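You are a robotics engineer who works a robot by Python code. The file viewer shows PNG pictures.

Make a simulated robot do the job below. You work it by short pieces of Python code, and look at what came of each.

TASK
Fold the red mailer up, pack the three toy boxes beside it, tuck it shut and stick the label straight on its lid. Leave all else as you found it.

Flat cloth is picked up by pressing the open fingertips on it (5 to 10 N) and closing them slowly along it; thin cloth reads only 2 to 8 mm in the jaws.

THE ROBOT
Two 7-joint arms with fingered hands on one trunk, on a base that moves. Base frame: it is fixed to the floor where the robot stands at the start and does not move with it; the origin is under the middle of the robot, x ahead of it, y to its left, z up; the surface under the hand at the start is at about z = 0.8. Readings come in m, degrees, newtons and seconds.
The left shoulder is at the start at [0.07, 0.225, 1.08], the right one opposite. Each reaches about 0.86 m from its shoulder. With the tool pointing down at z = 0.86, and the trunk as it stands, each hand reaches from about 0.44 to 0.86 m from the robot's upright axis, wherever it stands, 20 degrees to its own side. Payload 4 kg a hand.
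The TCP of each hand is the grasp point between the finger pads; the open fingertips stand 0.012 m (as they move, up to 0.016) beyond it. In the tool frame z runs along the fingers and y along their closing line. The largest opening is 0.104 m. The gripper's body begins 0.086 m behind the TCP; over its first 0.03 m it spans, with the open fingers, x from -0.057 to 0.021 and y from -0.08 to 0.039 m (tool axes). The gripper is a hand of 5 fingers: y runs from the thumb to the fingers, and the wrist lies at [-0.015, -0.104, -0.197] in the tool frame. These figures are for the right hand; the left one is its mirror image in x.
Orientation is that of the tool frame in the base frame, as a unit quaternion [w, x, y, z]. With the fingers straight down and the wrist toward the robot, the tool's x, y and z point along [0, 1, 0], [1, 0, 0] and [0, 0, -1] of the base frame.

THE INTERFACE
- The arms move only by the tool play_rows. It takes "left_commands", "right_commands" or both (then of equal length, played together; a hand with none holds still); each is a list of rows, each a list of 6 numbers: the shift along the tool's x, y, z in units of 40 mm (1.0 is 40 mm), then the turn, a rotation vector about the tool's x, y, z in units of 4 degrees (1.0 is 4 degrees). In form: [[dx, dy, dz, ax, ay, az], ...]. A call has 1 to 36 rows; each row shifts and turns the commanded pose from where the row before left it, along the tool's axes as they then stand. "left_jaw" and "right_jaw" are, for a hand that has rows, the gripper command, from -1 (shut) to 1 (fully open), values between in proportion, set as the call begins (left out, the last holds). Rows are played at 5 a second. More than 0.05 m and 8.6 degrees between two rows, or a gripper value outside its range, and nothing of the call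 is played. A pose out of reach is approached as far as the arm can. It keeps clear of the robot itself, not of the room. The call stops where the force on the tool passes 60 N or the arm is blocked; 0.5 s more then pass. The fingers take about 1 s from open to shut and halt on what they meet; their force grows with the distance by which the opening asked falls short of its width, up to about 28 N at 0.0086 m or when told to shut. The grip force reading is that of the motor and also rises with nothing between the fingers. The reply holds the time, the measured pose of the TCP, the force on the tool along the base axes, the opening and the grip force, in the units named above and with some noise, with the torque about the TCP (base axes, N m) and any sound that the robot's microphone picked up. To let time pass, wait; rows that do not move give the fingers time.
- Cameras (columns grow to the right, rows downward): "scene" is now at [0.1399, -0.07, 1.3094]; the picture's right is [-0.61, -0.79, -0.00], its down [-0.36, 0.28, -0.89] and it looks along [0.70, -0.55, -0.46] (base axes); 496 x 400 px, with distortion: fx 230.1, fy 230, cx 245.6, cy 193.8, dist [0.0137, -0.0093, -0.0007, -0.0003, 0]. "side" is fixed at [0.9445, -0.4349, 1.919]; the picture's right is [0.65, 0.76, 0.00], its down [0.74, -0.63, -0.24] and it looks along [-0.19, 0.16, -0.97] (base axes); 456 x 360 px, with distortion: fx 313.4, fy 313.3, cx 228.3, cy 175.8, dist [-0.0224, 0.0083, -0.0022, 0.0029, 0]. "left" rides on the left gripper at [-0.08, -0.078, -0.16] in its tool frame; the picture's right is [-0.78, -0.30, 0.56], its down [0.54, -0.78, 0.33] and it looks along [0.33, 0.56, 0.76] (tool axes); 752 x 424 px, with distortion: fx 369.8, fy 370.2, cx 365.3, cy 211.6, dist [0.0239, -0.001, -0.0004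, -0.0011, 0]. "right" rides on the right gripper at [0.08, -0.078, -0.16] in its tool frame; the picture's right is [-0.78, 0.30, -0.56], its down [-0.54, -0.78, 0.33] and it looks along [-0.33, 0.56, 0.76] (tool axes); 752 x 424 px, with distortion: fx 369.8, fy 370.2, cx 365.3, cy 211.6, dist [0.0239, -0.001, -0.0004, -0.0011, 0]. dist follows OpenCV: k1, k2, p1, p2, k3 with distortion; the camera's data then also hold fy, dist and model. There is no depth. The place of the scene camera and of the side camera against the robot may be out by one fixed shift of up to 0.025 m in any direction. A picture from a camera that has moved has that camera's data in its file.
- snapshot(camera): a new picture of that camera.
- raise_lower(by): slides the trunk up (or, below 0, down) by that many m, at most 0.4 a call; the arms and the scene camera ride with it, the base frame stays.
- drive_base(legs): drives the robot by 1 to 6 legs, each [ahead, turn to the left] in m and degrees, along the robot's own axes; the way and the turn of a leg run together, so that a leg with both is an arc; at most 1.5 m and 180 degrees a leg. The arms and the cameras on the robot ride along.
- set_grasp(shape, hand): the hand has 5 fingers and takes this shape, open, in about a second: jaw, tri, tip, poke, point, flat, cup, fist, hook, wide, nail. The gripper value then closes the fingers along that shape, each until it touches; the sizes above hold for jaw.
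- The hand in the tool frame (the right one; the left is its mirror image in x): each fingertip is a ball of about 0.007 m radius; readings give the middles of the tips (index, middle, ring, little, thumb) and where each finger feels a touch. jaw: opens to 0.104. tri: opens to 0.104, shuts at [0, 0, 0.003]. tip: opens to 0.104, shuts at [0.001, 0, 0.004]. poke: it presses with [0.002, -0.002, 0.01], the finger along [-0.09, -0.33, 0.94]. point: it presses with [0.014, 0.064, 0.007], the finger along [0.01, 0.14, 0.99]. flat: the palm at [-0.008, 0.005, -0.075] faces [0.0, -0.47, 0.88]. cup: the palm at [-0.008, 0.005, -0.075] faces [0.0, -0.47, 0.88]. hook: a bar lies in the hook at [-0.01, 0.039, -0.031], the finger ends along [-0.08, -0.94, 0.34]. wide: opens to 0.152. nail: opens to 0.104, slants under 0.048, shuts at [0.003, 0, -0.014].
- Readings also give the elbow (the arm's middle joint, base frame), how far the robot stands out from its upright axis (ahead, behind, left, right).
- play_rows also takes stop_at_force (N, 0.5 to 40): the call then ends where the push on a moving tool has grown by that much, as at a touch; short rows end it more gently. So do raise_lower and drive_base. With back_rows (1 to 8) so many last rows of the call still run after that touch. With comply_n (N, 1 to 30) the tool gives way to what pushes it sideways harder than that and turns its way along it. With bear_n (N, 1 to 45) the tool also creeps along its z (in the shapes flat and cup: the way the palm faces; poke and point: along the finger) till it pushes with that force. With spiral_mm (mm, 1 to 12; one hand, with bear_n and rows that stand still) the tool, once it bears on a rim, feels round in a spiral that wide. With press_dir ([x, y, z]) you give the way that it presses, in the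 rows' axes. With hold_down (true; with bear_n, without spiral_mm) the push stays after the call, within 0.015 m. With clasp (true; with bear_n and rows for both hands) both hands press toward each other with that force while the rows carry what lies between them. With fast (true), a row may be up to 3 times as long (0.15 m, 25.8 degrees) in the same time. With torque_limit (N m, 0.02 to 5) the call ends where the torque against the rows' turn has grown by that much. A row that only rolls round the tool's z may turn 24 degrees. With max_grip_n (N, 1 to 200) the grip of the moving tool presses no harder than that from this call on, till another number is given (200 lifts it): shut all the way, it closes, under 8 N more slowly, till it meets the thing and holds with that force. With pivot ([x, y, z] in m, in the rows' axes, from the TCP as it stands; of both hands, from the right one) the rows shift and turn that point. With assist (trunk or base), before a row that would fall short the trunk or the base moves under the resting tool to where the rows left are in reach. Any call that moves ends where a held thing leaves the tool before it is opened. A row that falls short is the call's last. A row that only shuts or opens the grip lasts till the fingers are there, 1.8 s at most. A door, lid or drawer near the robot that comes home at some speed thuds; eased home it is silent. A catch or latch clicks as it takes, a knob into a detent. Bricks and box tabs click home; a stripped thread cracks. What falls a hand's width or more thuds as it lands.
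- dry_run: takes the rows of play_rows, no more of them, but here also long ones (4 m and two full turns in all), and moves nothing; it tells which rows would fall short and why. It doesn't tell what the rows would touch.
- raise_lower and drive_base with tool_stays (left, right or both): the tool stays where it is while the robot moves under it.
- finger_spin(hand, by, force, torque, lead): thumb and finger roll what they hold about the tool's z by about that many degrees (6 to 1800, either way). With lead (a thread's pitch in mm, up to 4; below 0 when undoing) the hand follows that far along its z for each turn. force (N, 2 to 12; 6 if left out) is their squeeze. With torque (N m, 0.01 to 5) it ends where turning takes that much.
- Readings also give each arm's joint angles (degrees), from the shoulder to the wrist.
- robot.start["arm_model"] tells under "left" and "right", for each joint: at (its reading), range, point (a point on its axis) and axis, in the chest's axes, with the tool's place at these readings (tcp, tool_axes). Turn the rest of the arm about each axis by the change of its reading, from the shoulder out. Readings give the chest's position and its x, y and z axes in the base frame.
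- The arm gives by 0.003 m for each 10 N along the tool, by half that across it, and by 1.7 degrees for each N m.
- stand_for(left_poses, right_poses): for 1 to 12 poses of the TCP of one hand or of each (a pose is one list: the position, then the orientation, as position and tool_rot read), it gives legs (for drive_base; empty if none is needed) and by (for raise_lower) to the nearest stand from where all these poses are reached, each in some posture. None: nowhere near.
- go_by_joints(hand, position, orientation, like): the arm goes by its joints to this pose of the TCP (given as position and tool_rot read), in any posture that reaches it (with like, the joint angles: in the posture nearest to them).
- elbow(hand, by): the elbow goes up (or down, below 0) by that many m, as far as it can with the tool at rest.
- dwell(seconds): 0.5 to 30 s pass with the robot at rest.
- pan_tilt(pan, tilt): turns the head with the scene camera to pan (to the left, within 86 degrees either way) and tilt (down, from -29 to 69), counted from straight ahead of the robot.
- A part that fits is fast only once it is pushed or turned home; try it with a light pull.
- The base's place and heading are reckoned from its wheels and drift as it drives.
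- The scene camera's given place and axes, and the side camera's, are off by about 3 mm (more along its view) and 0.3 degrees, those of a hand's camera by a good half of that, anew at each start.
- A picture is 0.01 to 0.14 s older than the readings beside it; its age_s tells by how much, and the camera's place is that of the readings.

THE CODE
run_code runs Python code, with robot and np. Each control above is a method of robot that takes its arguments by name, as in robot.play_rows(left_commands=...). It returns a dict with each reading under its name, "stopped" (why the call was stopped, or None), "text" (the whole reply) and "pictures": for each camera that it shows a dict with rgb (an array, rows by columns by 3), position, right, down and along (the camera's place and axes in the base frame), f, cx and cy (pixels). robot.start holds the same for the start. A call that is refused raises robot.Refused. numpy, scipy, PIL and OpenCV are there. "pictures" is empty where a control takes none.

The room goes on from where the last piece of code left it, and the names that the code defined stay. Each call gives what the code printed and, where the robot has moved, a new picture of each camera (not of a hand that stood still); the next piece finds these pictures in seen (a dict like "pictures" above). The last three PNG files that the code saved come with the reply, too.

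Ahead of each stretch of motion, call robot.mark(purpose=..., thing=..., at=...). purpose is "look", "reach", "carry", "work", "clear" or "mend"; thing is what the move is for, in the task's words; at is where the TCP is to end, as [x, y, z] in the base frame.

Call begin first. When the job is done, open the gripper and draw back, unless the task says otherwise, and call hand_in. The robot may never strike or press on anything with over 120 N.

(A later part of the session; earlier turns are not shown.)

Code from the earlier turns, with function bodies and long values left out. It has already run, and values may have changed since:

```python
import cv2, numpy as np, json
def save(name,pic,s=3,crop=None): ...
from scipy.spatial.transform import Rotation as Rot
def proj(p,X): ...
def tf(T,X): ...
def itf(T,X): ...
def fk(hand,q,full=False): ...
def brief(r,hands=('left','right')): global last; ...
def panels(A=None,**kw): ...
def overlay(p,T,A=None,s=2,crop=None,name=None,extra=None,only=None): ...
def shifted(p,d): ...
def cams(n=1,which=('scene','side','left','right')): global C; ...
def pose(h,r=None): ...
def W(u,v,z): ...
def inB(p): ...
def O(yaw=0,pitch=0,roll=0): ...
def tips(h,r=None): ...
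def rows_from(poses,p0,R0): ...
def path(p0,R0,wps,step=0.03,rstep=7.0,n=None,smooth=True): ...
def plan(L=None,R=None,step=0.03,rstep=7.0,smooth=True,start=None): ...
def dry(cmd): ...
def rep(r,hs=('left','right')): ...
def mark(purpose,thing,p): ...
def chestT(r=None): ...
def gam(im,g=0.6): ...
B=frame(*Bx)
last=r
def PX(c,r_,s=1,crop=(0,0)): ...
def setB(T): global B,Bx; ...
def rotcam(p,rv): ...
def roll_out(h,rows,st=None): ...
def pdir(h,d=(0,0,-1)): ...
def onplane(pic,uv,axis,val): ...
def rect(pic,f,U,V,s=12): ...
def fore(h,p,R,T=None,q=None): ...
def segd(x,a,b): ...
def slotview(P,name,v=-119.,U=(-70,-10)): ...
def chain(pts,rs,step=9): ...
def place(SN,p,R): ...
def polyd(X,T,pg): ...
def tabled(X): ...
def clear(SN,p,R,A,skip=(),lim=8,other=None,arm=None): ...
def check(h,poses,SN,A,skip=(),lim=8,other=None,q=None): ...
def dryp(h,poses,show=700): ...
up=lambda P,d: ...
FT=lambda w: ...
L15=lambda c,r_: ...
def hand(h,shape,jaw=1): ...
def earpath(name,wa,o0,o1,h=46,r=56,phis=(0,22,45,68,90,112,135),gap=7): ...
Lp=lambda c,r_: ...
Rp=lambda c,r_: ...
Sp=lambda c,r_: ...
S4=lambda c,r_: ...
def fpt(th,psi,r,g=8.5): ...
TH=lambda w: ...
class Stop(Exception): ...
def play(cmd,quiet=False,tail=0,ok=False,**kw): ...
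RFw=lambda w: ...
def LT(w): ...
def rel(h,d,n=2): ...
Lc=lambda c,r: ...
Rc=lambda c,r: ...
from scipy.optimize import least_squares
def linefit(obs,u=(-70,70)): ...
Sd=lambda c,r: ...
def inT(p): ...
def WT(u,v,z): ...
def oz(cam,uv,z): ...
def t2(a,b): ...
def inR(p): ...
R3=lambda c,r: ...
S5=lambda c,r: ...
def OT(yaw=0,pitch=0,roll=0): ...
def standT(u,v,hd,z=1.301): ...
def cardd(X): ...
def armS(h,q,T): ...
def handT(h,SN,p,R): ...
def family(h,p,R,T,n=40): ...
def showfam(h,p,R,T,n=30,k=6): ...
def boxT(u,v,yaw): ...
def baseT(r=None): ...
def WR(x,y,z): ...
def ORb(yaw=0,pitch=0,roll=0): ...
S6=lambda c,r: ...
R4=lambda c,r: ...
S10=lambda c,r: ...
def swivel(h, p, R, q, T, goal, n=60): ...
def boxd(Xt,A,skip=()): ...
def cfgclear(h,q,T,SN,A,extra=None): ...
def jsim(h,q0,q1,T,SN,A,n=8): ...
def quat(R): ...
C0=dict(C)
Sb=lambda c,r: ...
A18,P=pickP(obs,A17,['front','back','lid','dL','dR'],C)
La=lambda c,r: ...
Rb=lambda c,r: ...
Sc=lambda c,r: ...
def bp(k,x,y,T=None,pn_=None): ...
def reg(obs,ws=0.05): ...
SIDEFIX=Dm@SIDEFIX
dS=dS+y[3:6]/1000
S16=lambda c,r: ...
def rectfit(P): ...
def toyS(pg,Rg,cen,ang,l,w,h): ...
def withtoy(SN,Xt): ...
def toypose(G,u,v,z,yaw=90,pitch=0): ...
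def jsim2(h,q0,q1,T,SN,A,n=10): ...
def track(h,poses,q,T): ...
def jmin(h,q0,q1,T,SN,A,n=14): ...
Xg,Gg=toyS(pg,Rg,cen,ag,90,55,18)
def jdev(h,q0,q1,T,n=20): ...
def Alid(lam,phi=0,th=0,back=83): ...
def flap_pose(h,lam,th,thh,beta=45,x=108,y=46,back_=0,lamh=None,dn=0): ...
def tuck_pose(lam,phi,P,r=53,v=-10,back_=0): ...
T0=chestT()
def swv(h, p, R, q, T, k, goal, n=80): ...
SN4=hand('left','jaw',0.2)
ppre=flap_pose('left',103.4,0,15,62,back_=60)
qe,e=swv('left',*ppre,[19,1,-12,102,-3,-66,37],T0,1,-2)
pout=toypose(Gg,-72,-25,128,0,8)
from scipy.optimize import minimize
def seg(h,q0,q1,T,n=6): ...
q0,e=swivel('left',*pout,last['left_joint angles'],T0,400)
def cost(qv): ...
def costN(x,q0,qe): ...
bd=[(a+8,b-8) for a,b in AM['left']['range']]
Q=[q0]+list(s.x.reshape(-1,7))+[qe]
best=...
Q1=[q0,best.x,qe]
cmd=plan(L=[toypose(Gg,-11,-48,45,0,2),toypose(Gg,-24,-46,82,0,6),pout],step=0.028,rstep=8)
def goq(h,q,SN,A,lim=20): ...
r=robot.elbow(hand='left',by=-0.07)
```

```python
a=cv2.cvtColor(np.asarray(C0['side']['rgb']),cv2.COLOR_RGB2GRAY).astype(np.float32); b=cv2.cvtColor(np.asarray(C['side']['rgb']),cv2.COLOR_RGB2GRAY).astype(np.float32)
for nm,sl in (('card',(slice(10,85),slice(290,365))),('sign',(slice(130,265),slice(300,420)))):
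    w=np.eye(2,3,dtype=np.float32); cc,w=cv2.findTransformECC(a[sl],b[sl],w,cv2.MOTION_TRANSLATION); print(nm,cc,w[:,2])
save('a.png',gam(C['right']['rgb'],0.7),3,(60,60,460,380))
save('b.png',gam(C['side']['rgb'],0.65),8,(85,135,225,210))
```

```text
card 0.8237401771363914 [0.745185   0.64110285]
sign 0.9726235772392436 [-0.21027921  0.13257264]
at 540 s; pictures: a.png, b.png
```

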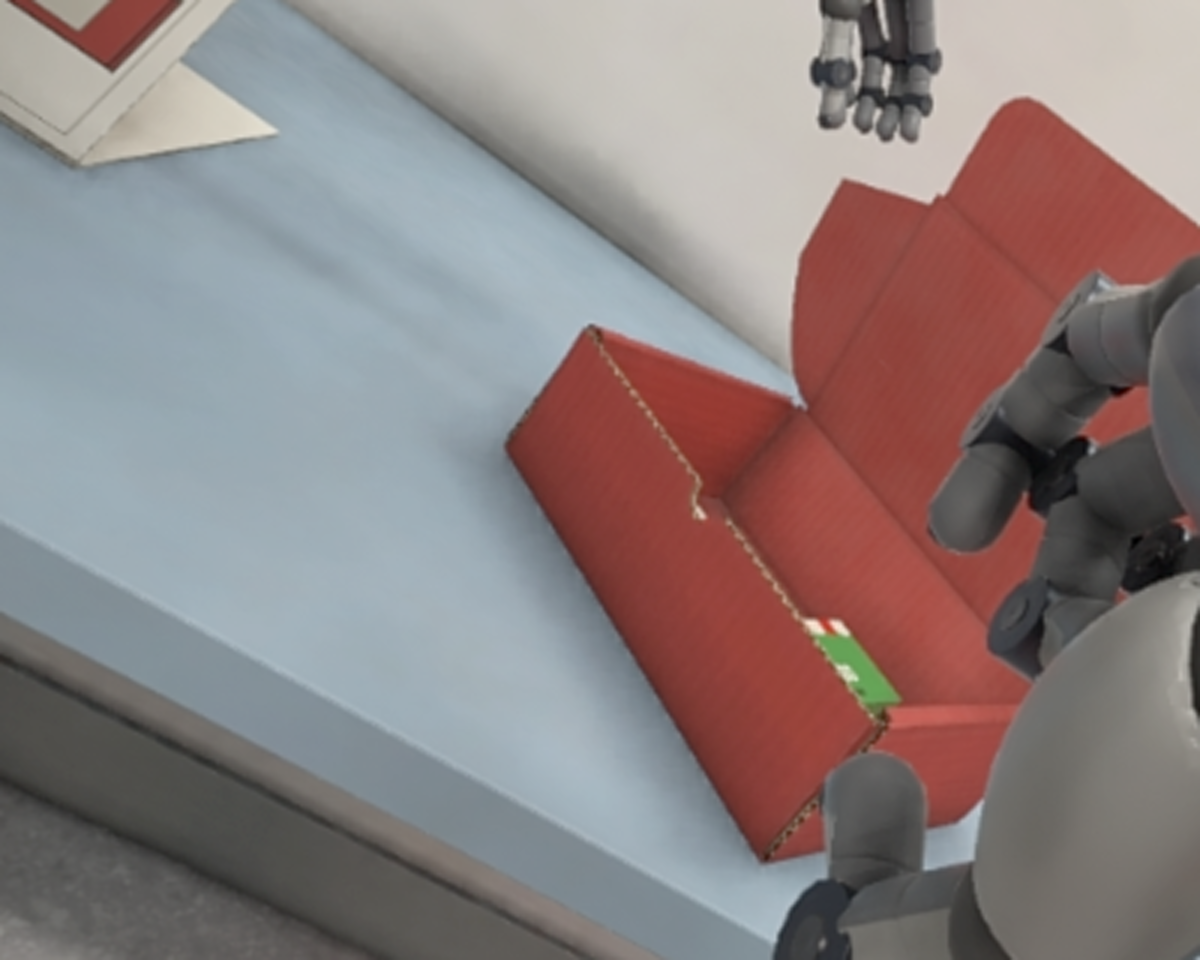

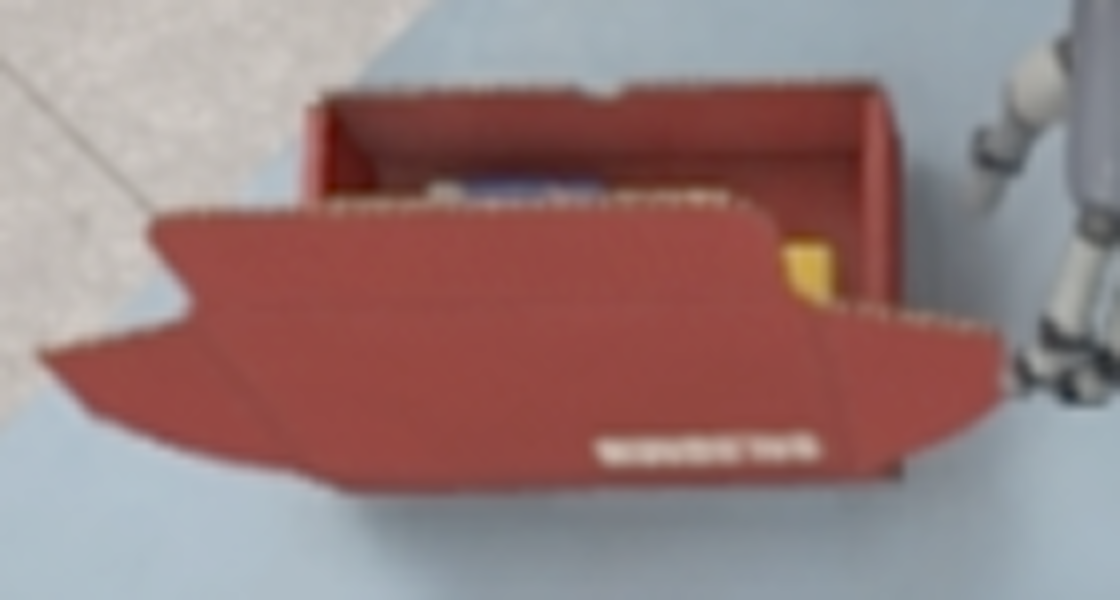

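```python
Lb=lambda c,r:PX(c,r,3,(370,150)); Rb=lambda c,r:PX(c,r,3,(60,60)); S8=lambda c,r:PX(c,r,8,(190,130)); Sb=lambda c,r:PX(c,r,8,(85,135))
obs=[('left','dL',126,68,Lb(49,471)),('left','dL',70,68,Lb(66,559)),('left','lid',155.5,114.5,Lb(435,384)),('left','oL',80.5,80,Lb(283,632)),('left','lid',0,114.5,Lb(333,610)),
('right','oL',-80.5,0,Rb(505,446)),('right','oR',-80.5,0,Rb(763,861)),('right','front',-77.5,123,Rb(591,326)),('right','front',-77.5,-123,Rb(884,714)),('right','dL',126,68,Rb(845,179)),('right','lid',155.5,114.5,Rb(940,196)),
('scene','oL',-80.5,0,S8(272,851)),('scene','oR',-80.5,0,S8(886,811)),('scene','front',-77.5,123,S8(264,768)),('scene','front',-77.5,-123,S8(912,728)),('scene','dL',126,68,S8(77,272)),('scene','dR',126,-68,S8(1052,224)),('scene','lid',155.5,-114.5,S8(890,187)),('scene','lid',155.5,114.5,S8(256,218)),
('side','dR',126,-68,Sb(38,356)),('side','dL',126,68,Sb(1002,335)),('side','front',-77.5,123,Sb(877,80)),('side','front',-77.5,-123,Sb(322,96))]
def fitall(obs,A,keys,ws=0.15,wr=2.5,wd=0.1):
    T0_=B.copy(); nk=len(keys); y0=np.r_[[A[k] for k in keys],np.zeros(3+6+3+2+1)]
    def mk(y):
        a=dict(A); a.update(zip(keys,y)); z=y[nk:]; d=np.eye(4); d[:3,:3]=Rot.from_euler('z',z[2],degrees=True).as_matrix(); d[:2,3]=z[:2]/1000; d[2,3]=z[14]/1000
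        P=dict(C); P['left']=rotcam(C['left'],z[3:6]); P['right']=rotcam(C['right'],z[6:9]); P['scene']=shifted(C['scene'],z[9:12]/1000); P['side']=shifted(C['side'],np.r_[z[12:14],0]/1000)
        return a,P,T0_@d
    def f(y):
        a,P,T=mk(y); pn=panels(a); z=y[nk:]
        return np.concatenate([proj(P[c],tf(T@pn[k][0],np.array([x,yy,0])/1000))[0]-uv for c,k,x,yy,uv in obs]+[(y-y0)[:nk]*0.05,z[3:9]*wr,z[9:12]*ws,z[12:14]*wd,z[14:]*0.5])
    s=least_squares(f,y0,loss='soft_l1',f_scale=1.5); a,P,T=mk(s.x); a={k:round(float(v),1) for k,v in a.items()}; z=s.x[nk:]
    print({k:a[k] for k in keys},'shift',z[:3].round(1),'dz',z[14].round(1),'L',z[3:6].round(2),'R',z[6:9].round(2),'scene',z[9:12].round(1),'side',z[12:14].round(1)); print(s.fun[:2*len(obs)].round(1)); return a,P,T,z
A19,P,Tb,z=fitall(obs,A18,['front','back','lid'])
print([ (proj(C['right'],x)[0]-Rb(*uv)).round(1) for x,uv in zip(tips('left')[:4],[(833,116),(864,122),(888,128),(910,128)])])
```

```text
{'front': 86.8, 'back': 84.3, 'lid': 18.7} shift [-6.8  2.1  0.3] dz 1.0 L [-0.49 -0.33  0.24] R [ 0.21 -0.14  0.06] scene [ 0.5  5.6 -1.6] side [-3.5  6.7]
[-0.2  1.3  0.4 -0.7 -0.1 -0.5  1.9 -0.2 -3.3  0.1  0.1  0.1  0.1 -0.3
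 -0.   1.  -1.4  1.4  0.7 -1.3  0.2 -0.9  0.4  0.5 -0.7  0.9  0.4 -0.3
  0.1 -0.1 -0.1 -0.2 -0.2 -0.1  0.  -0.  -0.2 -0.1  0.  -0.5  0.1 -0.9
  0.3  0.8 -0.3  0.6]
[array([26.8,  5.1]), array([7.8, 2.2]), array([-7.6, -2.3]), array([-20.1, -10. ])]
at 540 s; pictures: none, as the robot has not moved
```

```python
setB(Tb); dS=dS+z[9:12]/1000; SIDEFIX=SIDEFIX.copy(); SIDEFIX[:2,3]+=z[12:14]/1000; A18=A19
def Alid(lam,phi=0,th=0,back=84):
    a=dict(A18); a.update(back=back,lid=lam-back,tuck=phi,dL=th,dR=th); return a
SNR=hand('right','jaw',-0.2); SNRs=hand('right','jaw',-0.95)
ppT=tuck_pose(103,0,20,v=-15,back_=55); pT0=tuck_pose(103,0,20,v=-15)
p,R=pose('right'); print(inB(p))
wps=[(W(-110,-120,320),O(25,30,0)),(ppT[0]+[0,0,0.012]-B[:3,0]*0.008,ppT[1]),(pT0[0]-pT0[1][:,2]*0.03,pT0[1]),pT0]
ps=path(p,R,wps,0.035,8)
fold=[tuck_pose(103-11*k,108*k,20+66*k**0.9,v=-15) for k in np.linspace(0,1,13)[1:]]
d=dry({'right_commands':rows_from(ps+fold,p,R)})
Lo=place(hand('left','jaw',0.2),*pose('left'))
q=check('right',ps,SNR,Alid(103),other=Lo,lim=10)
q=check('right',fold,SNRs,lambda i:Alid(103-11*(i+1)/12,9*(i+1)),other=Lo,lim=6,q=q)
```

```text
[-276.5 -201.3  180.5]
dry 26 : every row is in reach
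right fingertips at the last pose, as now bent (base frame): [[0.577, -0.423, 1.046], [0.543, -0.41, 1.019], [0.526, -0.417, 1.016], [0.514, -0.422, 1.016], [0.574, -0.42, 0.992]]
0 [-253 -194  208] [-38  26  31 129 105 -60 -70]  
1 [-229 -186  234] [-31  22  31 133  94 -63 -56]  
2 [-205 -176  257] [-25  24  28 137  84 -62 -43]  
3 [-181 -165  278] [-20  28  22 140  73 -60 -29]  
4 [-157 -152  295] [-12  32  15 142  61 -59 -14]  
5 [-133 -137  310] [ -3  35   6 142  50 -62   0] !1 
6 [-110 -120  320] [  7  37  -5 141  39 -66  12]  
7 [-84 -98 329] [ 19  36 -18 139  29 -73  24]  
8 [-55 -74 337] [ 32  34 -30 134  22 -80  34]  
9 [-27 -49 343] [ 43  30 -41 128  18 -86  43]  
10 [ -3 -28 347] [ 53  27 -50 121  16 -90  51]  
11 [ 14 -14 348] [ 61  25 -59 115  18 -92  60]  
12 [ 28 -15 316] [ 62  27 -64 112  17 -86  64]  
13 [ 39 -15 285] [ 61  27 -68 108  15 -81  66]  
0 [ 34 -15 283] [ 57  28 -68 112   4 -80  69]  tuck/lit:-2
1 [ 30 -15 280] [ 51  29 -67 114  -6 -77  69]  tuck/lit:-1
2 [ 26 -15 277] [ 44  28 -64 115 -17 -74  69]  tuck/lit:-1
3 [ 22 -15 272] [ 37  27 -61 115 -28 -69  69]  tuck/mid:-0
4 [ 20 -15 266] [ 30  26 -58 114 -38 -64  71]  tuck/mid:-0
5 [ 18 -15 260] [ 25  24 -56 111 -49 -58  75]  tuck/mid:-0
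6 [ 17 -15 254] [ 21  23 -54 108 -61 -53  82]  tuck/mid:-0
7 [ 17 -15 246] [ 18  22 -53 104 -73 -51  91]  tuck/mid:-1
8 [ 19 -15 239] [ 18  21 -55  99 -84 -52 101]  tuck/mid:-1
9 [ 21 -15 231] [ 21  21 -59  93 -92 -57 111]  tuck/mid:-1
10 [ 24 -15 224] [ 24  21 -65  87 -97 -63 119]  tuck/mid:-1
11 [ 29 -15 217] [  28   20  -70   79 -100  -70  125]  tuck/thumb:-2
at 540 s; pictures: scene, side
```

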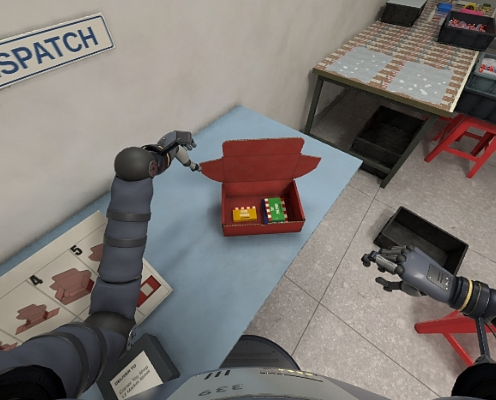

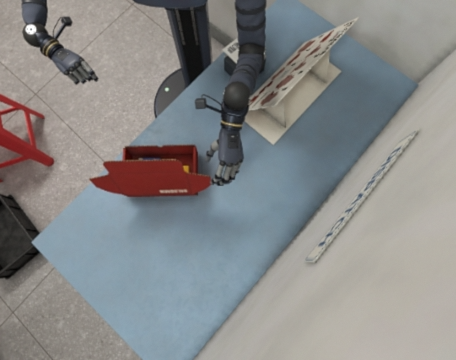

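```python
mark('reach','tuck flap of the lid',pT0[0])
r=robot.set_grasp(shape='jaw',hand='right'); brief(r,())
wps=[(W(-85,-115,315),O(22,28,0)),(ppT[0]+[0,0,0.006]-B[:3,0]*0.006,ppT[1]),(pT0[0]-pT0[1][:,2]*0.03,pT0[1]),pT0]
p,R=pose('right'); ps=path(p,R,wps,0.03,8)
for x in ps[-7:]: print(inB(x[0]),clear(SNR,*x,Alid(103),(),15))
cmd={'right_commands':rows_from(ps,p,R)}; d=dry(cmd); assert 'every row' in d['text']
r=play(cmd,tail=1,right_jaw=-0.2)
cams(4)
overlay(C['right'],B,Alid(103),1.5,None,'a.png',only=['lid','tuck','dL','dR','front'])
overlay(C['left'],B,Alid(103),1.5,None,'b.png',only=['lid','tuck','dL','dR'])
```

```text
t 540.8 stopped: None base [0.1753, 0.0042, -41.8] chest z 1.3031
  > stops so far: 1, the hardest at 64 N
[-57.3 -89.8 325. ] 
[-34.7 -66.3 332.1] 
[-13.5 -43.2 338. ] 
[  4.3 -24.4 341.7] 
[ 16.9 -13.8 340.9] 
[ 29.6 -15.  311.7] 
[ 39.3 -15.  285. ] 
dry 16 : every row is in reach
right fingertips at the last pose, as now bent (base frame): [[0.639, -0.468, 1.103], [0.63, -0.483, 1.103], [0.619, -0.495, 1.107], [0.603, -0.502, 1.124], [0.548, -0.405, 1.064]]
t 545.5 stopped: None base [0.1754, 0.0042, -41.8] chest z 1.3028
  > right joints allow a turn about the tool's z of: [70.0, -220.0]
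  > stops so far: 1, the hardest at 64 N
  right tcp [ 37.2 -15.4 284. ] F [-0.3  0.3 -0.3] w 0.0405 g 0.1 idx [ 65.5  -9.3 290. ] thumb [ 11.5 -14.8 271.2] q [ 40  13 -40 109   0 -85  40] elb [-293. -228.  262.]
at 546 s; pictures: scene, right, side, a.png, b.png
```

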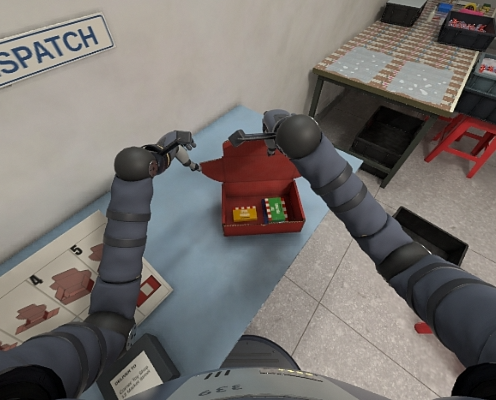

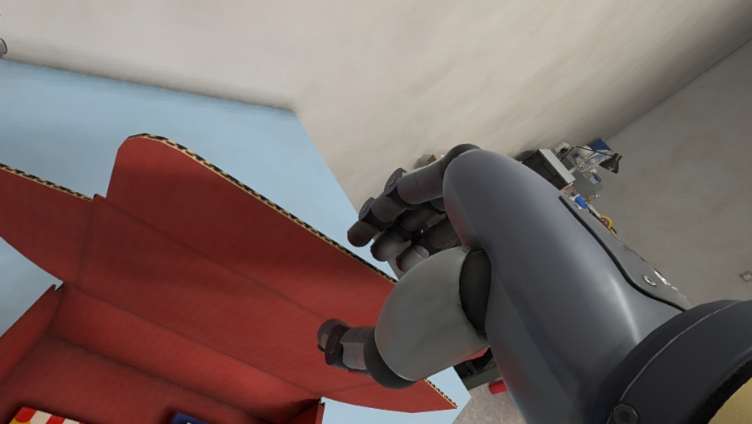

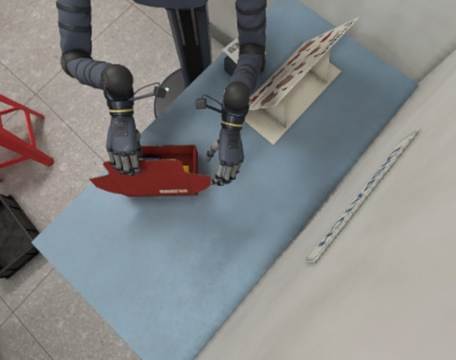

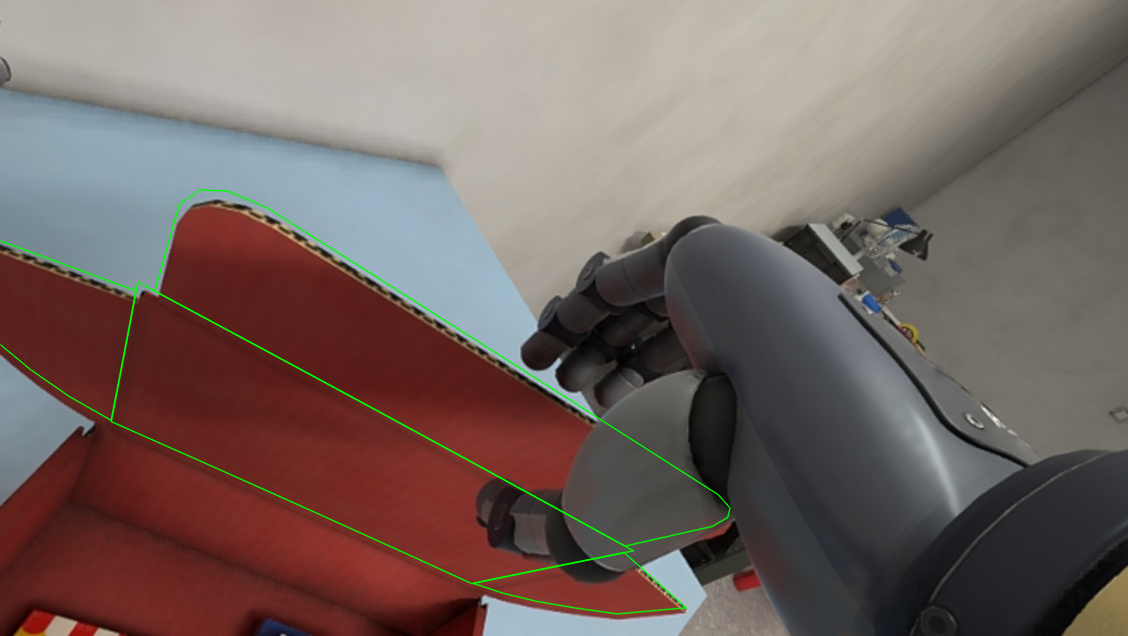

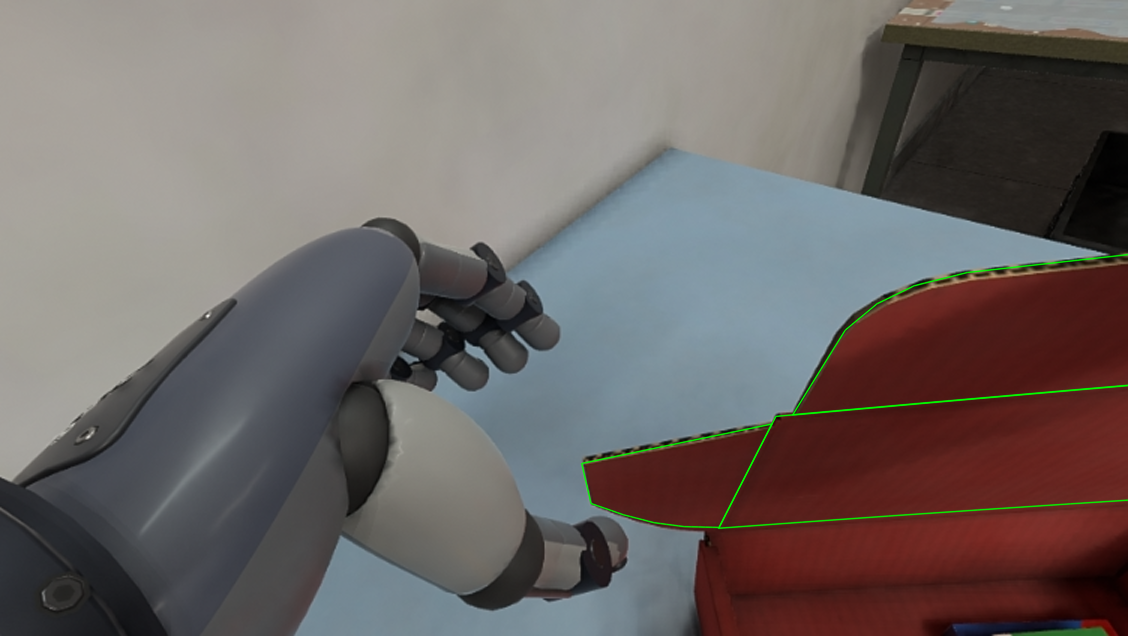

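```python
mark('work','tuck flap of the lid',fold[-1][0])
r=play({'right_commands':[[0]*6]},right_jaw=-1,max_grip_n=16)
assert r['right_gripper_width']<0.008
p,R=pose('right')
r=play({'right_commands':rows_from(fold[:6],p,R)},ok=True)
cams(3)
overlay(C['left'],B,Alid(97.5,54),1.5,None,'b.png',only=['lid','tuck','dL','dR','sL'])
overlay(C['right'],B,Alid(97.5,54),1.5,None,'a.png',only=['lid','tuck','dL','dR','front'])
```

```text
t 548.0 stopped: None base [0.1754, 0.0042, -41.8] chest z 1.3028
  > left_mean force: [0.05, 0.03, 0.09]
  > right_mean force: [-0.01, -0.14, -0.02]
  > right_touch: [[0.0063, 0.0019, 0.0031], [-0.0103, -0.0007, 0.0021], [-0.0264, -0.0014, -0.0009], [-0.0427, -0.0014, -0.0124], [-0.0005, -0.0032, 0.0038]]
  > right joints allow a turn about the tool's z of: [70.0, -220.0]
  > stops so far: 1, the hardest at 64 N
  right tcp [ 36.9 -14.8 284.7] F [ 0.6 -0.4  0.4] w 0.0002 g 15.9 idx [ 43.2  -9.2 282.7] thumb [ 30.9 -15.2 279.3] q [ 40  13 -40 109   0 -85  40] elb [-293. -228.  262.]
t 549.8 stopped: None base [0.1753, 0.0042, -41.8] chest z 1.3041
  > right_touch: [[0.007, 0.003, 0.0018], [-0.0086, 0.0007, 0.001], [-0.026, -0.002, -0.0027], [-0.0429, 0.0002, -0.0133], [0.0003, -0.0019, 0.0047]]
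  > right joints allow a turn about the tool's z of: [50.0, -130.0]
  > stops so far: 1, the hardest at 64 N
  right tcp [ 16.9 -15.5 263. ] F [-1.5 -0.2  2.8] w 0.0001 g 15.8 idx [ 24.5  -9.2 265.9] thumb [ 14.9 -16.2 256.7] q [ 19  20 -48 112 -49 -52  68] elb [-402. -257.  212.]
at 550 s; pictures: scene, right, side, b.png, a.png
```

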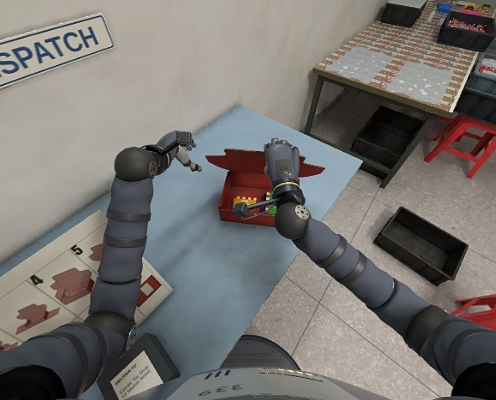

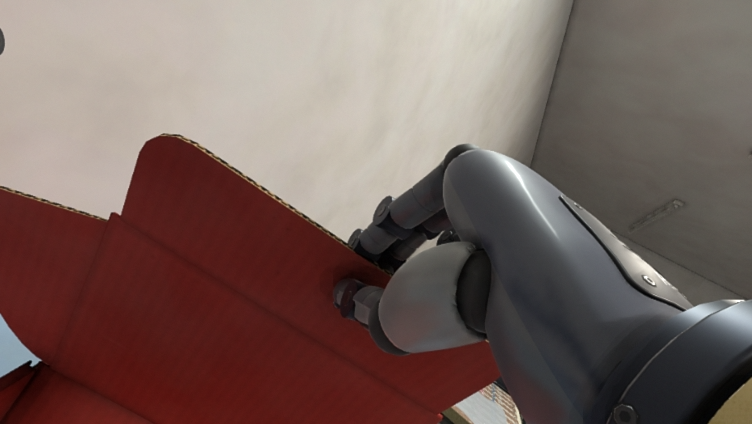

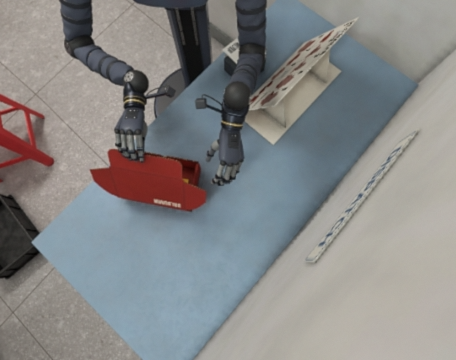

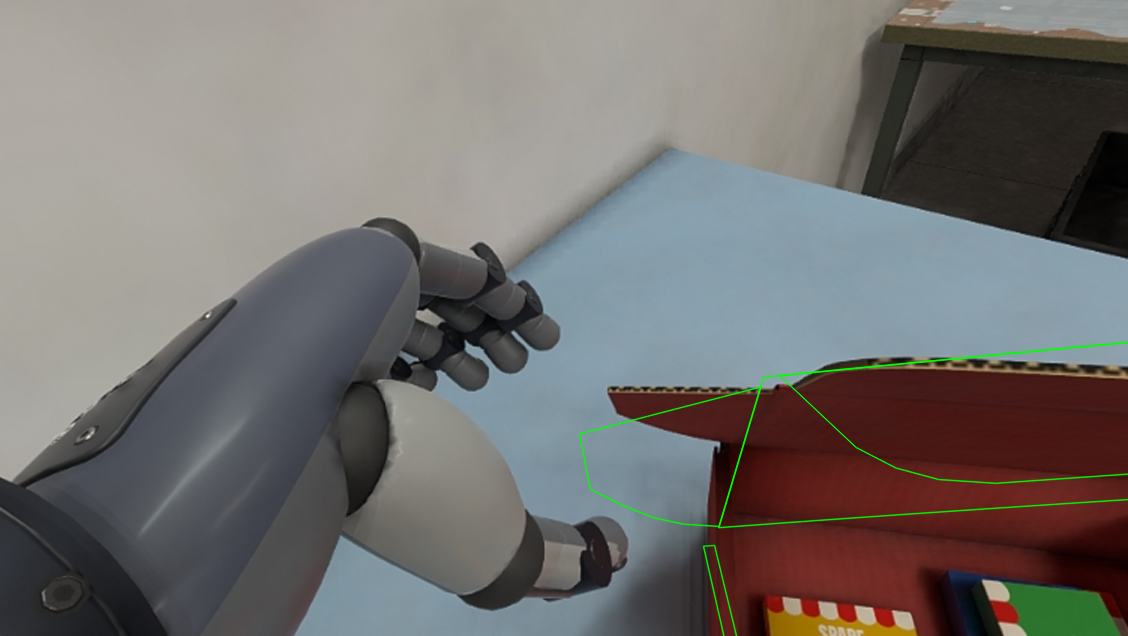

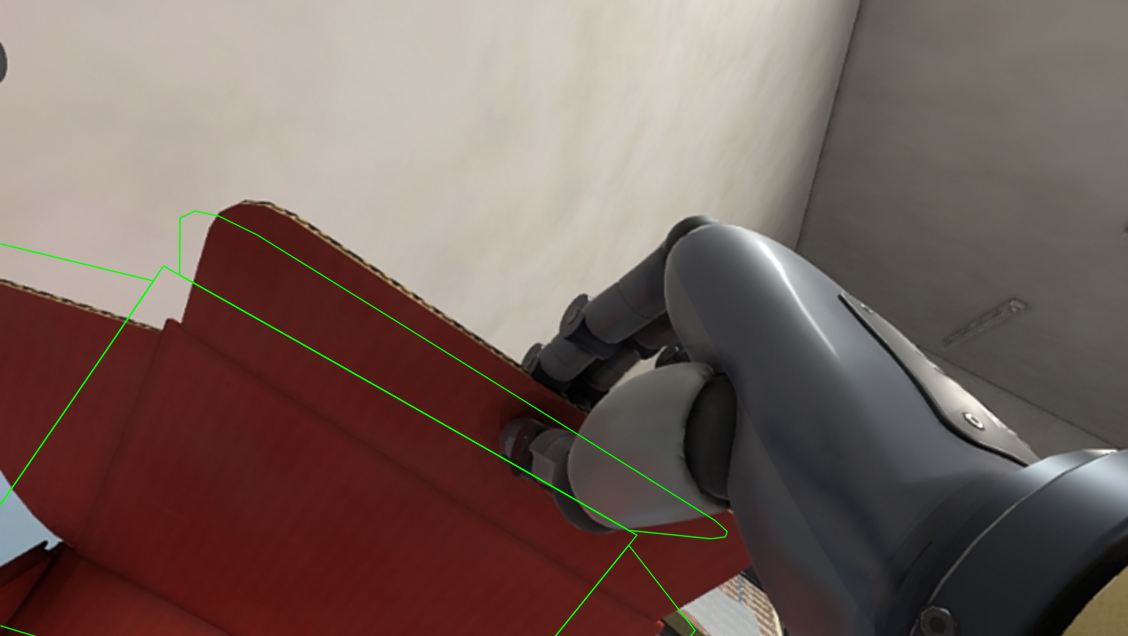

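```python
cams(8)
save('a.png',gam(C['left']['rgb'],0.7),3,(370,150,752,424))
save('b.png',gam(C['side']['rgb'],0.65),8,(80,135,225,225))
save('c.png',gam(C['scene']['rgb'],0.75),8,(195,125,335,240))
print(last['right_wrist_torque'])
```

```text
[0.02, 0.21, 0.0]
at 550 s; pictures: a.png, b.png, c.png
```

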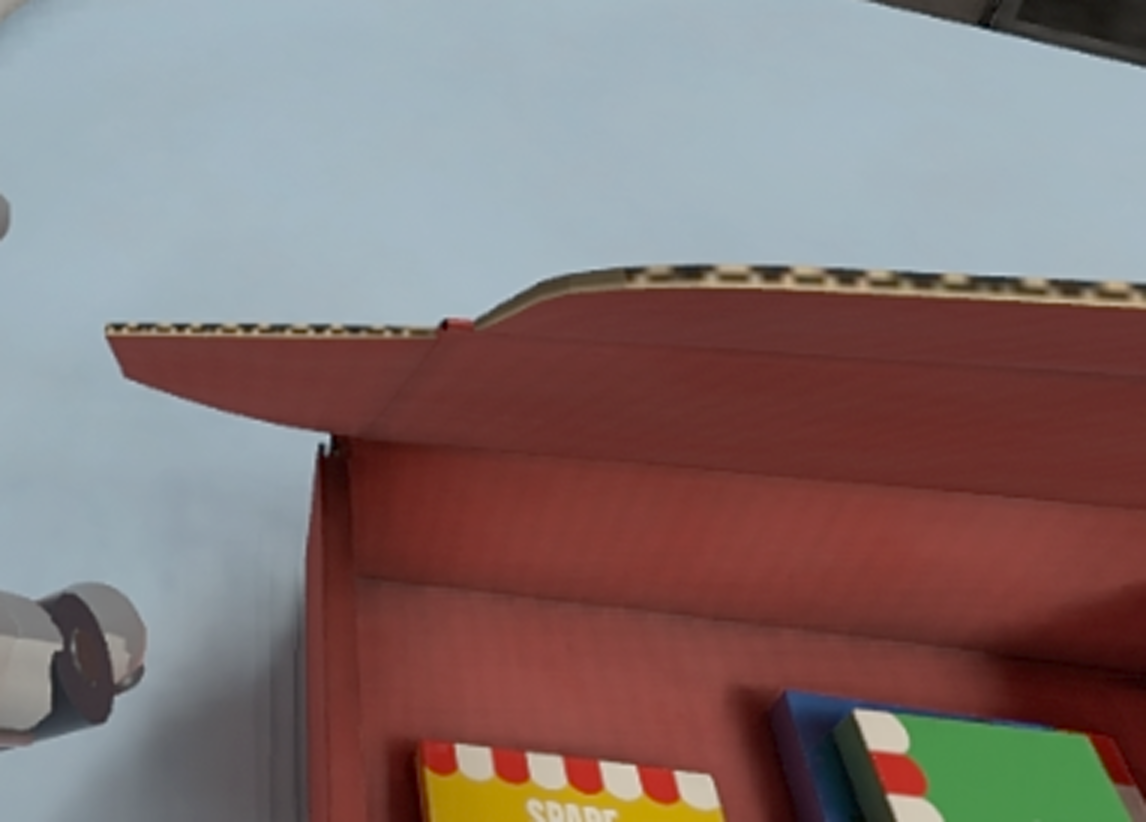

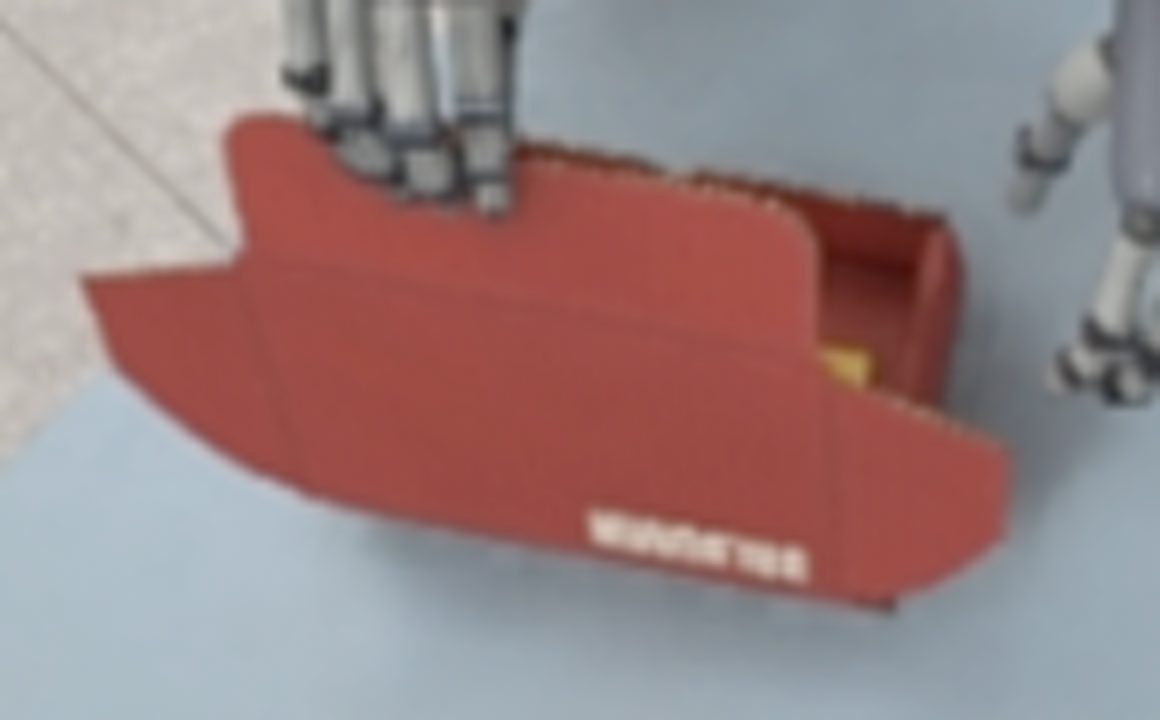

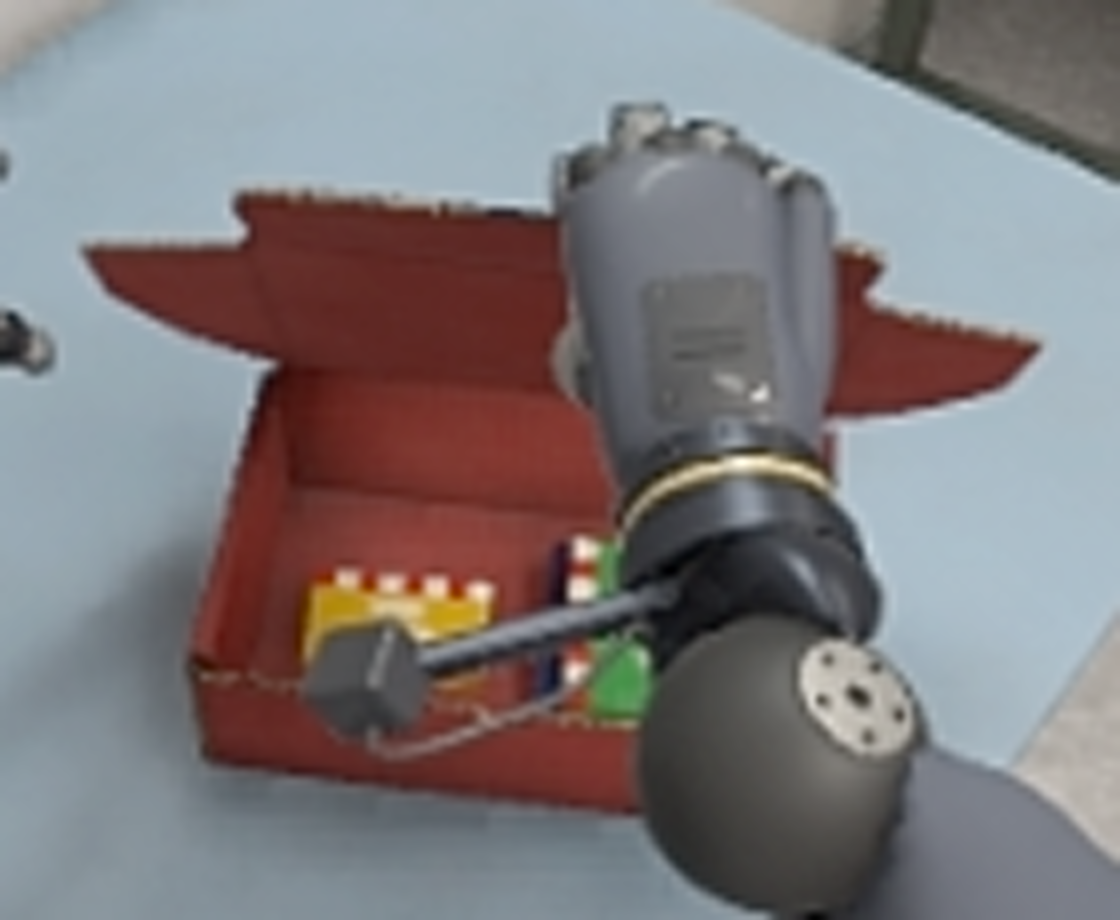

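```python
Sb=lambda c,r:PX(c,r,8,(80,135)); S8=lambda c,r:PX(c,r,8,(195,125))
Bprev=B.copy()
obs=[('left','dL',126,68,Lb(106,328)),('left','dL',70,68,Lb(125,377)),('left','lid',155.5,114.5,Lb(443,323)),('left','oL',80.5,80,Lb(321,447)),('left','tuck',73,88,Lb(680,272)),
('right','lid',155.5,114.5,L15(170,321)),('right','oL',80.5,80,L15(42,543)),('right','tuck',73,88,L15(268,206)),
('scene','oL',-80.5,0,S8(203,757)),('scene','front',-77.5,123,S8(195,672)),('scene','dL',126,68,S8(82,250)),('scene','dR',126,-68,S8(1042,344)),('scene','lid',155.5,114.5,S8(246,240)),
('side','dR',126,-68,Sb(82,278)),('side','dL',126,68,Sb(1012,452)),('side','front',-77.5,123,Sb(945,215)),('side','lid',155.5,114.5,Sb(825,358)),('side','lid',155.5,-114.5,Sb(236,252))]
A_=Alid(118,15); 
d=np.eye(4); d[:3,:3]=Rot.from_euler('z',-11,degrees=True).as_matrix(); d[0,3]=0.03; setB(B@d)
A20,P,Tb,z=fitall(obs,A_,['back','lid','tuck','dL','dR'],ws=0.4,wd=0.4)
setB(Tb); print('moved',(itf(Bprev,B[:3,3])*1000).round(1),np.degrees(np.arctan2(*(Bprev[:3,:3].T@B[:3,0])[1::-1])),'robot in B',inB(baseT()[:3,3]),np.degrees(np.arctan2(*(B[:3,:3].T@baseT()[:3,0])[1::-1])))
rep(last)
Tt=B@panels(A20)['tuck'][0]; print('tips in tuck frame',[(itf(Tt,x)*1000).round(1) for x in tips('right')])
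overlay(P['left'],B,A20,1.5,None,'b.png',only=['lid','tuck','dL','dR','sL'])
overlay(P['right'],B,A20,1.5,None,'a.png',only=['lid','tuck','dL','dR','front','sL'])
```

```text
{'back': 79.8, 'lid': 37.1, 'tuck': 6.7, 'dL': 3.5, 'dR': -11.5} shift [-0.1  4.  -4.4] dz -5.1 L [-0.14 -0.24  0.15] R [ 0.05 -0.16 -0.06] scene [2.1 2.6 0.1] side [7.2 1.2]
[-2.9  0.9  0.2 -0.9 -9.5 -2.3  0.7  0.9  4.6  0.2 -6.5 -1.3  0.6 -0.1
  1.   2.2 -0.9  1.  -1.5 -0.1  1.1  0.1 -0.6 -0.4  0.  -0.3 -0.  -0.8
 -1.1  1.1  1.6  1.1  0.4  2.5  1.3 -2.1]
moved [30.7  4.   0. ] -15.402024158499472 robot in B [-592.4  -86.7 -801. ] 11.574897139033194
t 549.8 stopped: None base [0.1753, 0.0042, -41.8] chest z 1.3041
  > right_touch: [[0.007, 0.003, 0.0018], [-0.0086, 0.0007, 0.001], [-0.026, -0.002, -0.0027], [-0.0429, 0.0002, -0.0133], [0.0003, -0.0019, 0.0047]]
  > right joints allow a turn about the tool's z of: [50.0, -130.0]
  > stops so far: 1, the hardest at 64 N
  left tcp [-28.5 181.1 235.9] F [-0.1  0.3  0.8] w 0.0638 g 0.0 idx [  7.9 193.7 244.2] thumb [-59.9 160.5 224.6] q [ 17   6  -7 112  10 -69  37] elb [-464.  208.  194.]
  right tcp [ -8.1 -22.4 263. ] F [-1.4 -0.6  2.8] w 0.0001 g 15.8 idx [ -2.4 -14.4 265.9] thumb [ -9.9 -23.7 256.7] q [ 19  20 -48 112 -49 -52  68] elb [-348. -367.  212.]
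tips in tuck frame [array([ 54.6, -14.4,  -6.3]), array([ 53. , -30.6,  -7.8]), array([ 54.1, -47.6,  -8.7]), array([ 61. , -65.8,  -9.8]), array([ 51.1, -23.7,   5. ])]
at 550 s; pictures: b.png, a.png
```

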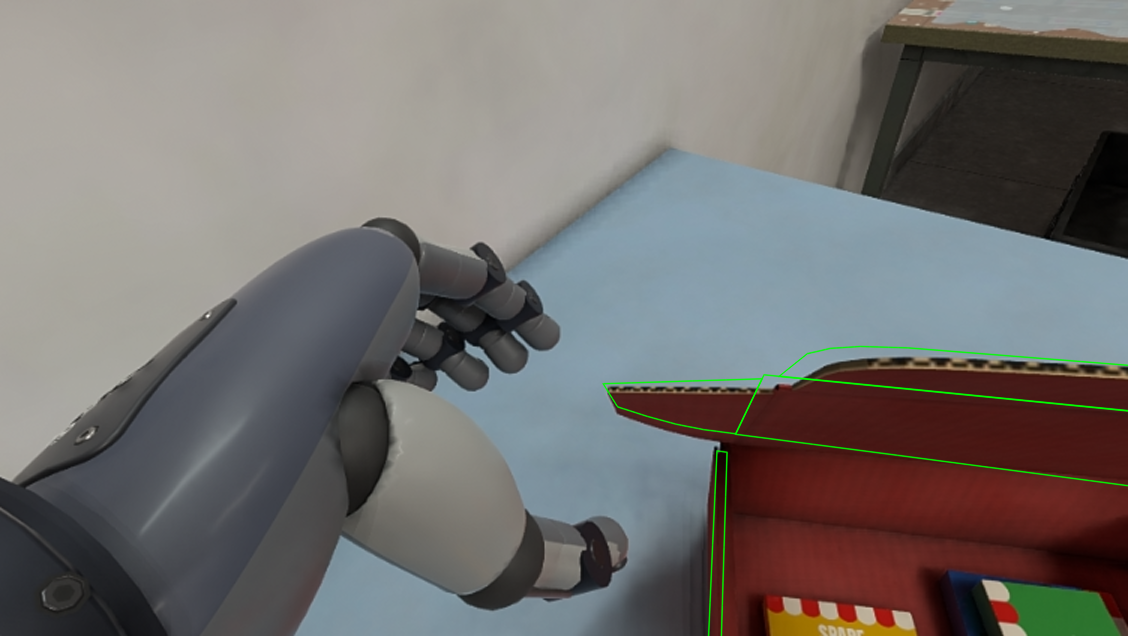

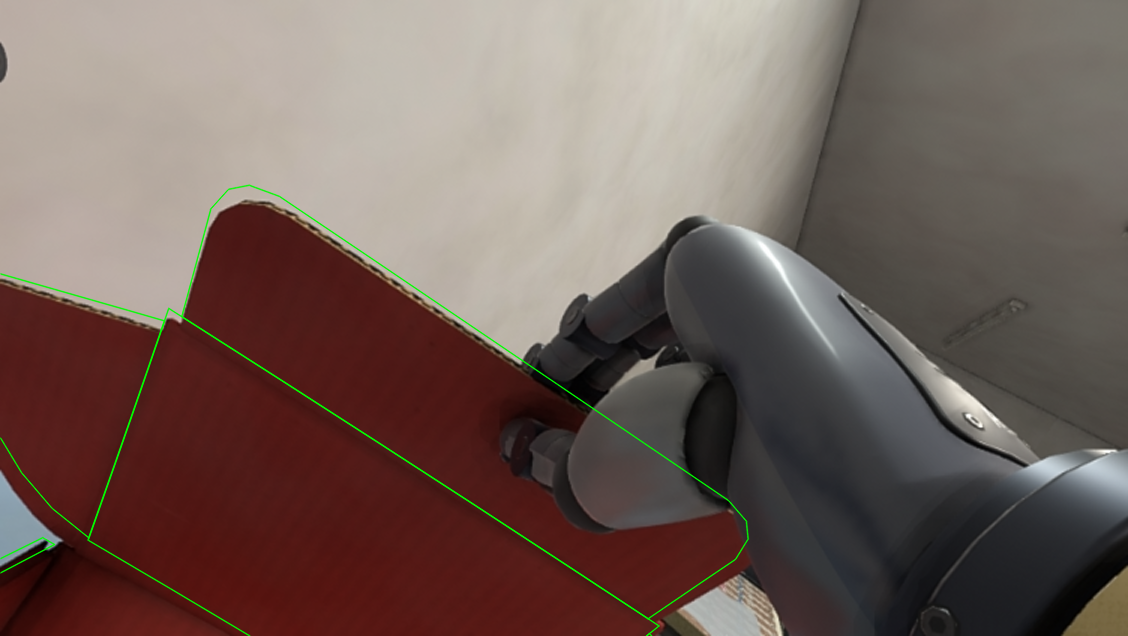

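```python
F=[];Tq=[];FL=[];TL=[]
for i in range(4):
    r=robot.dwell(seconds=0.5); F.append(r['right_mean force']); Tq.append(r['right_wrist_torque']); FL.append(r['left_mean force']); TL.append(r['left_wrist_torque'])
brief(r,())
print(np.array(F),np.array(Tq),np.mean(FL,0),np.mean(TL,0))
Fh=-np.mean(F,0); Th=-np.mean(Tq,0); p,R=pose('right'); pn=panels(A20)
for k in ('tuck','lid','back'):
    o=tf(B,pn[k][0][:3,3]); print(k,'closing moment',round(float(-(Th+np.cross(p-o,Fh))@B[:3,1]),3))
print('force on box',(B[:3,:3].T@Fh).round(2))
```

```text
t 551.9 stopped: None base [0.1753, 0.0042, -41.8] chest z 1.304
  > left_mean force: [-0.32, -0.47, 0.17]
  > right_mean force: [-0.24, 1.88, 2.6]
  > right_touch: [[0.0074, 0.0031, 0.0029], [-0.0098, -0.0009, 0.001], [-0.0266, -0.0016, -0.0019], [-0.0421, -0.0001, -0.0135], [0.0009, -0.0025, 0.0037]]
  > stops so far: 1, the hardest at 64 N
[[ 0.22  1.81  2.  ]
 [-0.06  1.71  2.42]
 [-0.14  1.41  1.92]
 [-0.24  1.88  2.6 ]] [[ 0.    0.2  -0.01]
 [-0.01  0.15 -0.03]
 [ 0.03  0.16 -0.03]
 [ 0.02  0.15  0.01]] [-0.28 -0.15 -0.03] [ 0.0175 -0.01   -0.0125]
tuck closing moment 0.109
lid closing moment 0.072
back closing moment -0.067
force on box [ 1.4  -0.97 -2.24]
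at 552 s; pictures: scene, side
```

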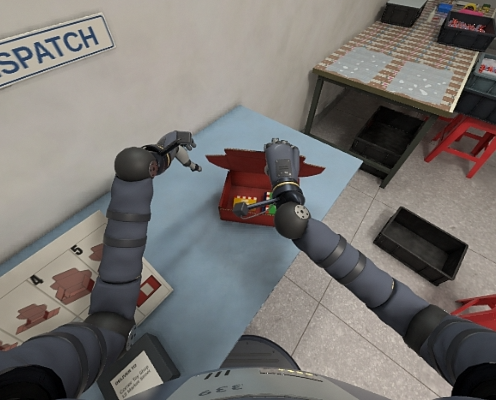

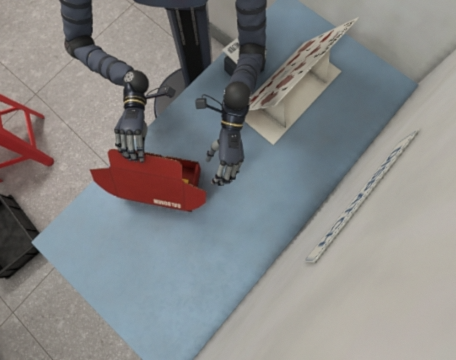

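```python
def fit6(obs,A,keys,ws=0.5,wr=2.5,wd=0.4,wt=0.3,wz=0.3):
    T0_=B.copy(); nk=len(keys); y0=np.r_[[A[k] for k in keys],np.zeros(17)]
    def mk(y):
        a=dict(A); a.update(zip(keys,y)); z=y[nk:]; d=np.eye(4); d[:3,:3]=Rot.from_euler('zxy',[z[2],z[15],z[16]],degrees=True).as_matrix(); d[:2,3]=z[:2]/1000; d[2,3]=z[14]/1000
        P=dict(C); P['left']=rotcam(C['left'],z[3:6]); P['right']=rotcam(C['right'],z[6:9]); P['scene']=shifted(C['scene'],z[9:12]/1000); P['side']=shifted(C['side'],np.r_[z[12:14],0]/1000)
        return a,P,T0_@d
    def f(y):
        a,P,T=mk(y); pn=panels(a); z=y[nk:]
        return np.concatenate([proj(P[c],tf(T@pn[k][0],np.array([x,yy,0])/1000))[0]-uv for c,k,x,yy,uv in obs]+[(y-y0)[:nk]*0.05,z[3:9]*wr,z[9:12]*ws,z[12:14]*wd,z[14:15]*wz,z[15:]*wt])
    s=least_squares(f,y0,loss='soft_l1',f_scale=1.5); a,P,T=mk(s.x); a={k:round(float(v),1) for k,v in a.items()}; z=s.x[nk:]
    print({k:a[k] for k in keys},'shift',z[:3].round(1),'dz',z[14].round(1),'roll,pitch',z[15:].round(1),'L',z[3:6].round(2),'R',z[6:9].round(2),'scene',z[9:12].round(1),'side',z[12:14].round(1)); print(s.fun[:2*len(obs)].round(1)); return a,P,T,z
A_=dict(A20); A_.update(back=84,lid=33,tuck=12,dL=0,dR=0)
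A21,P,T6,z=fit6(obs,A_,['back','lid','tuck'])
overlay(P['left'],T6,A21,1.5,None,'b.png',only=['lid','tuck','dL','dR','sL','oL','back'])
overlay(P['scene'],T6,A21,8,(195,125,335,240),'a.png',only=['lid','tuck','dL','dR','front','sL','back'])
```

```text
{'back': 81.5, 'lid': 37.0, 'tuck': 7.4} shift [ 1.6 -6.9  2. ] dz -1.0 roll,pitch [-1.7  2.2] L [-0.1   0.02  0.1 ] R [-0.04  0.31 -0.11] scene [ 0.3  0.7 -0.7] side [ 6.2 -0.2]
[ -3.    0.6   0.3  -0.8 -10.8  -1.2   1.3   1.1   1.7   0.   -8.   -1.7
   0.9   0.4   0.7   1.5   0.8   1.5  -0.1  -0.7   0.5   0.3  -0.8  -0.1
  -0.8  -0.    0.3  -1.7  -0.6   1.3  -0.1   0.4   1.    2.4   0.5  -0.2]
at 552 s; pictures: b.png, a.png
```

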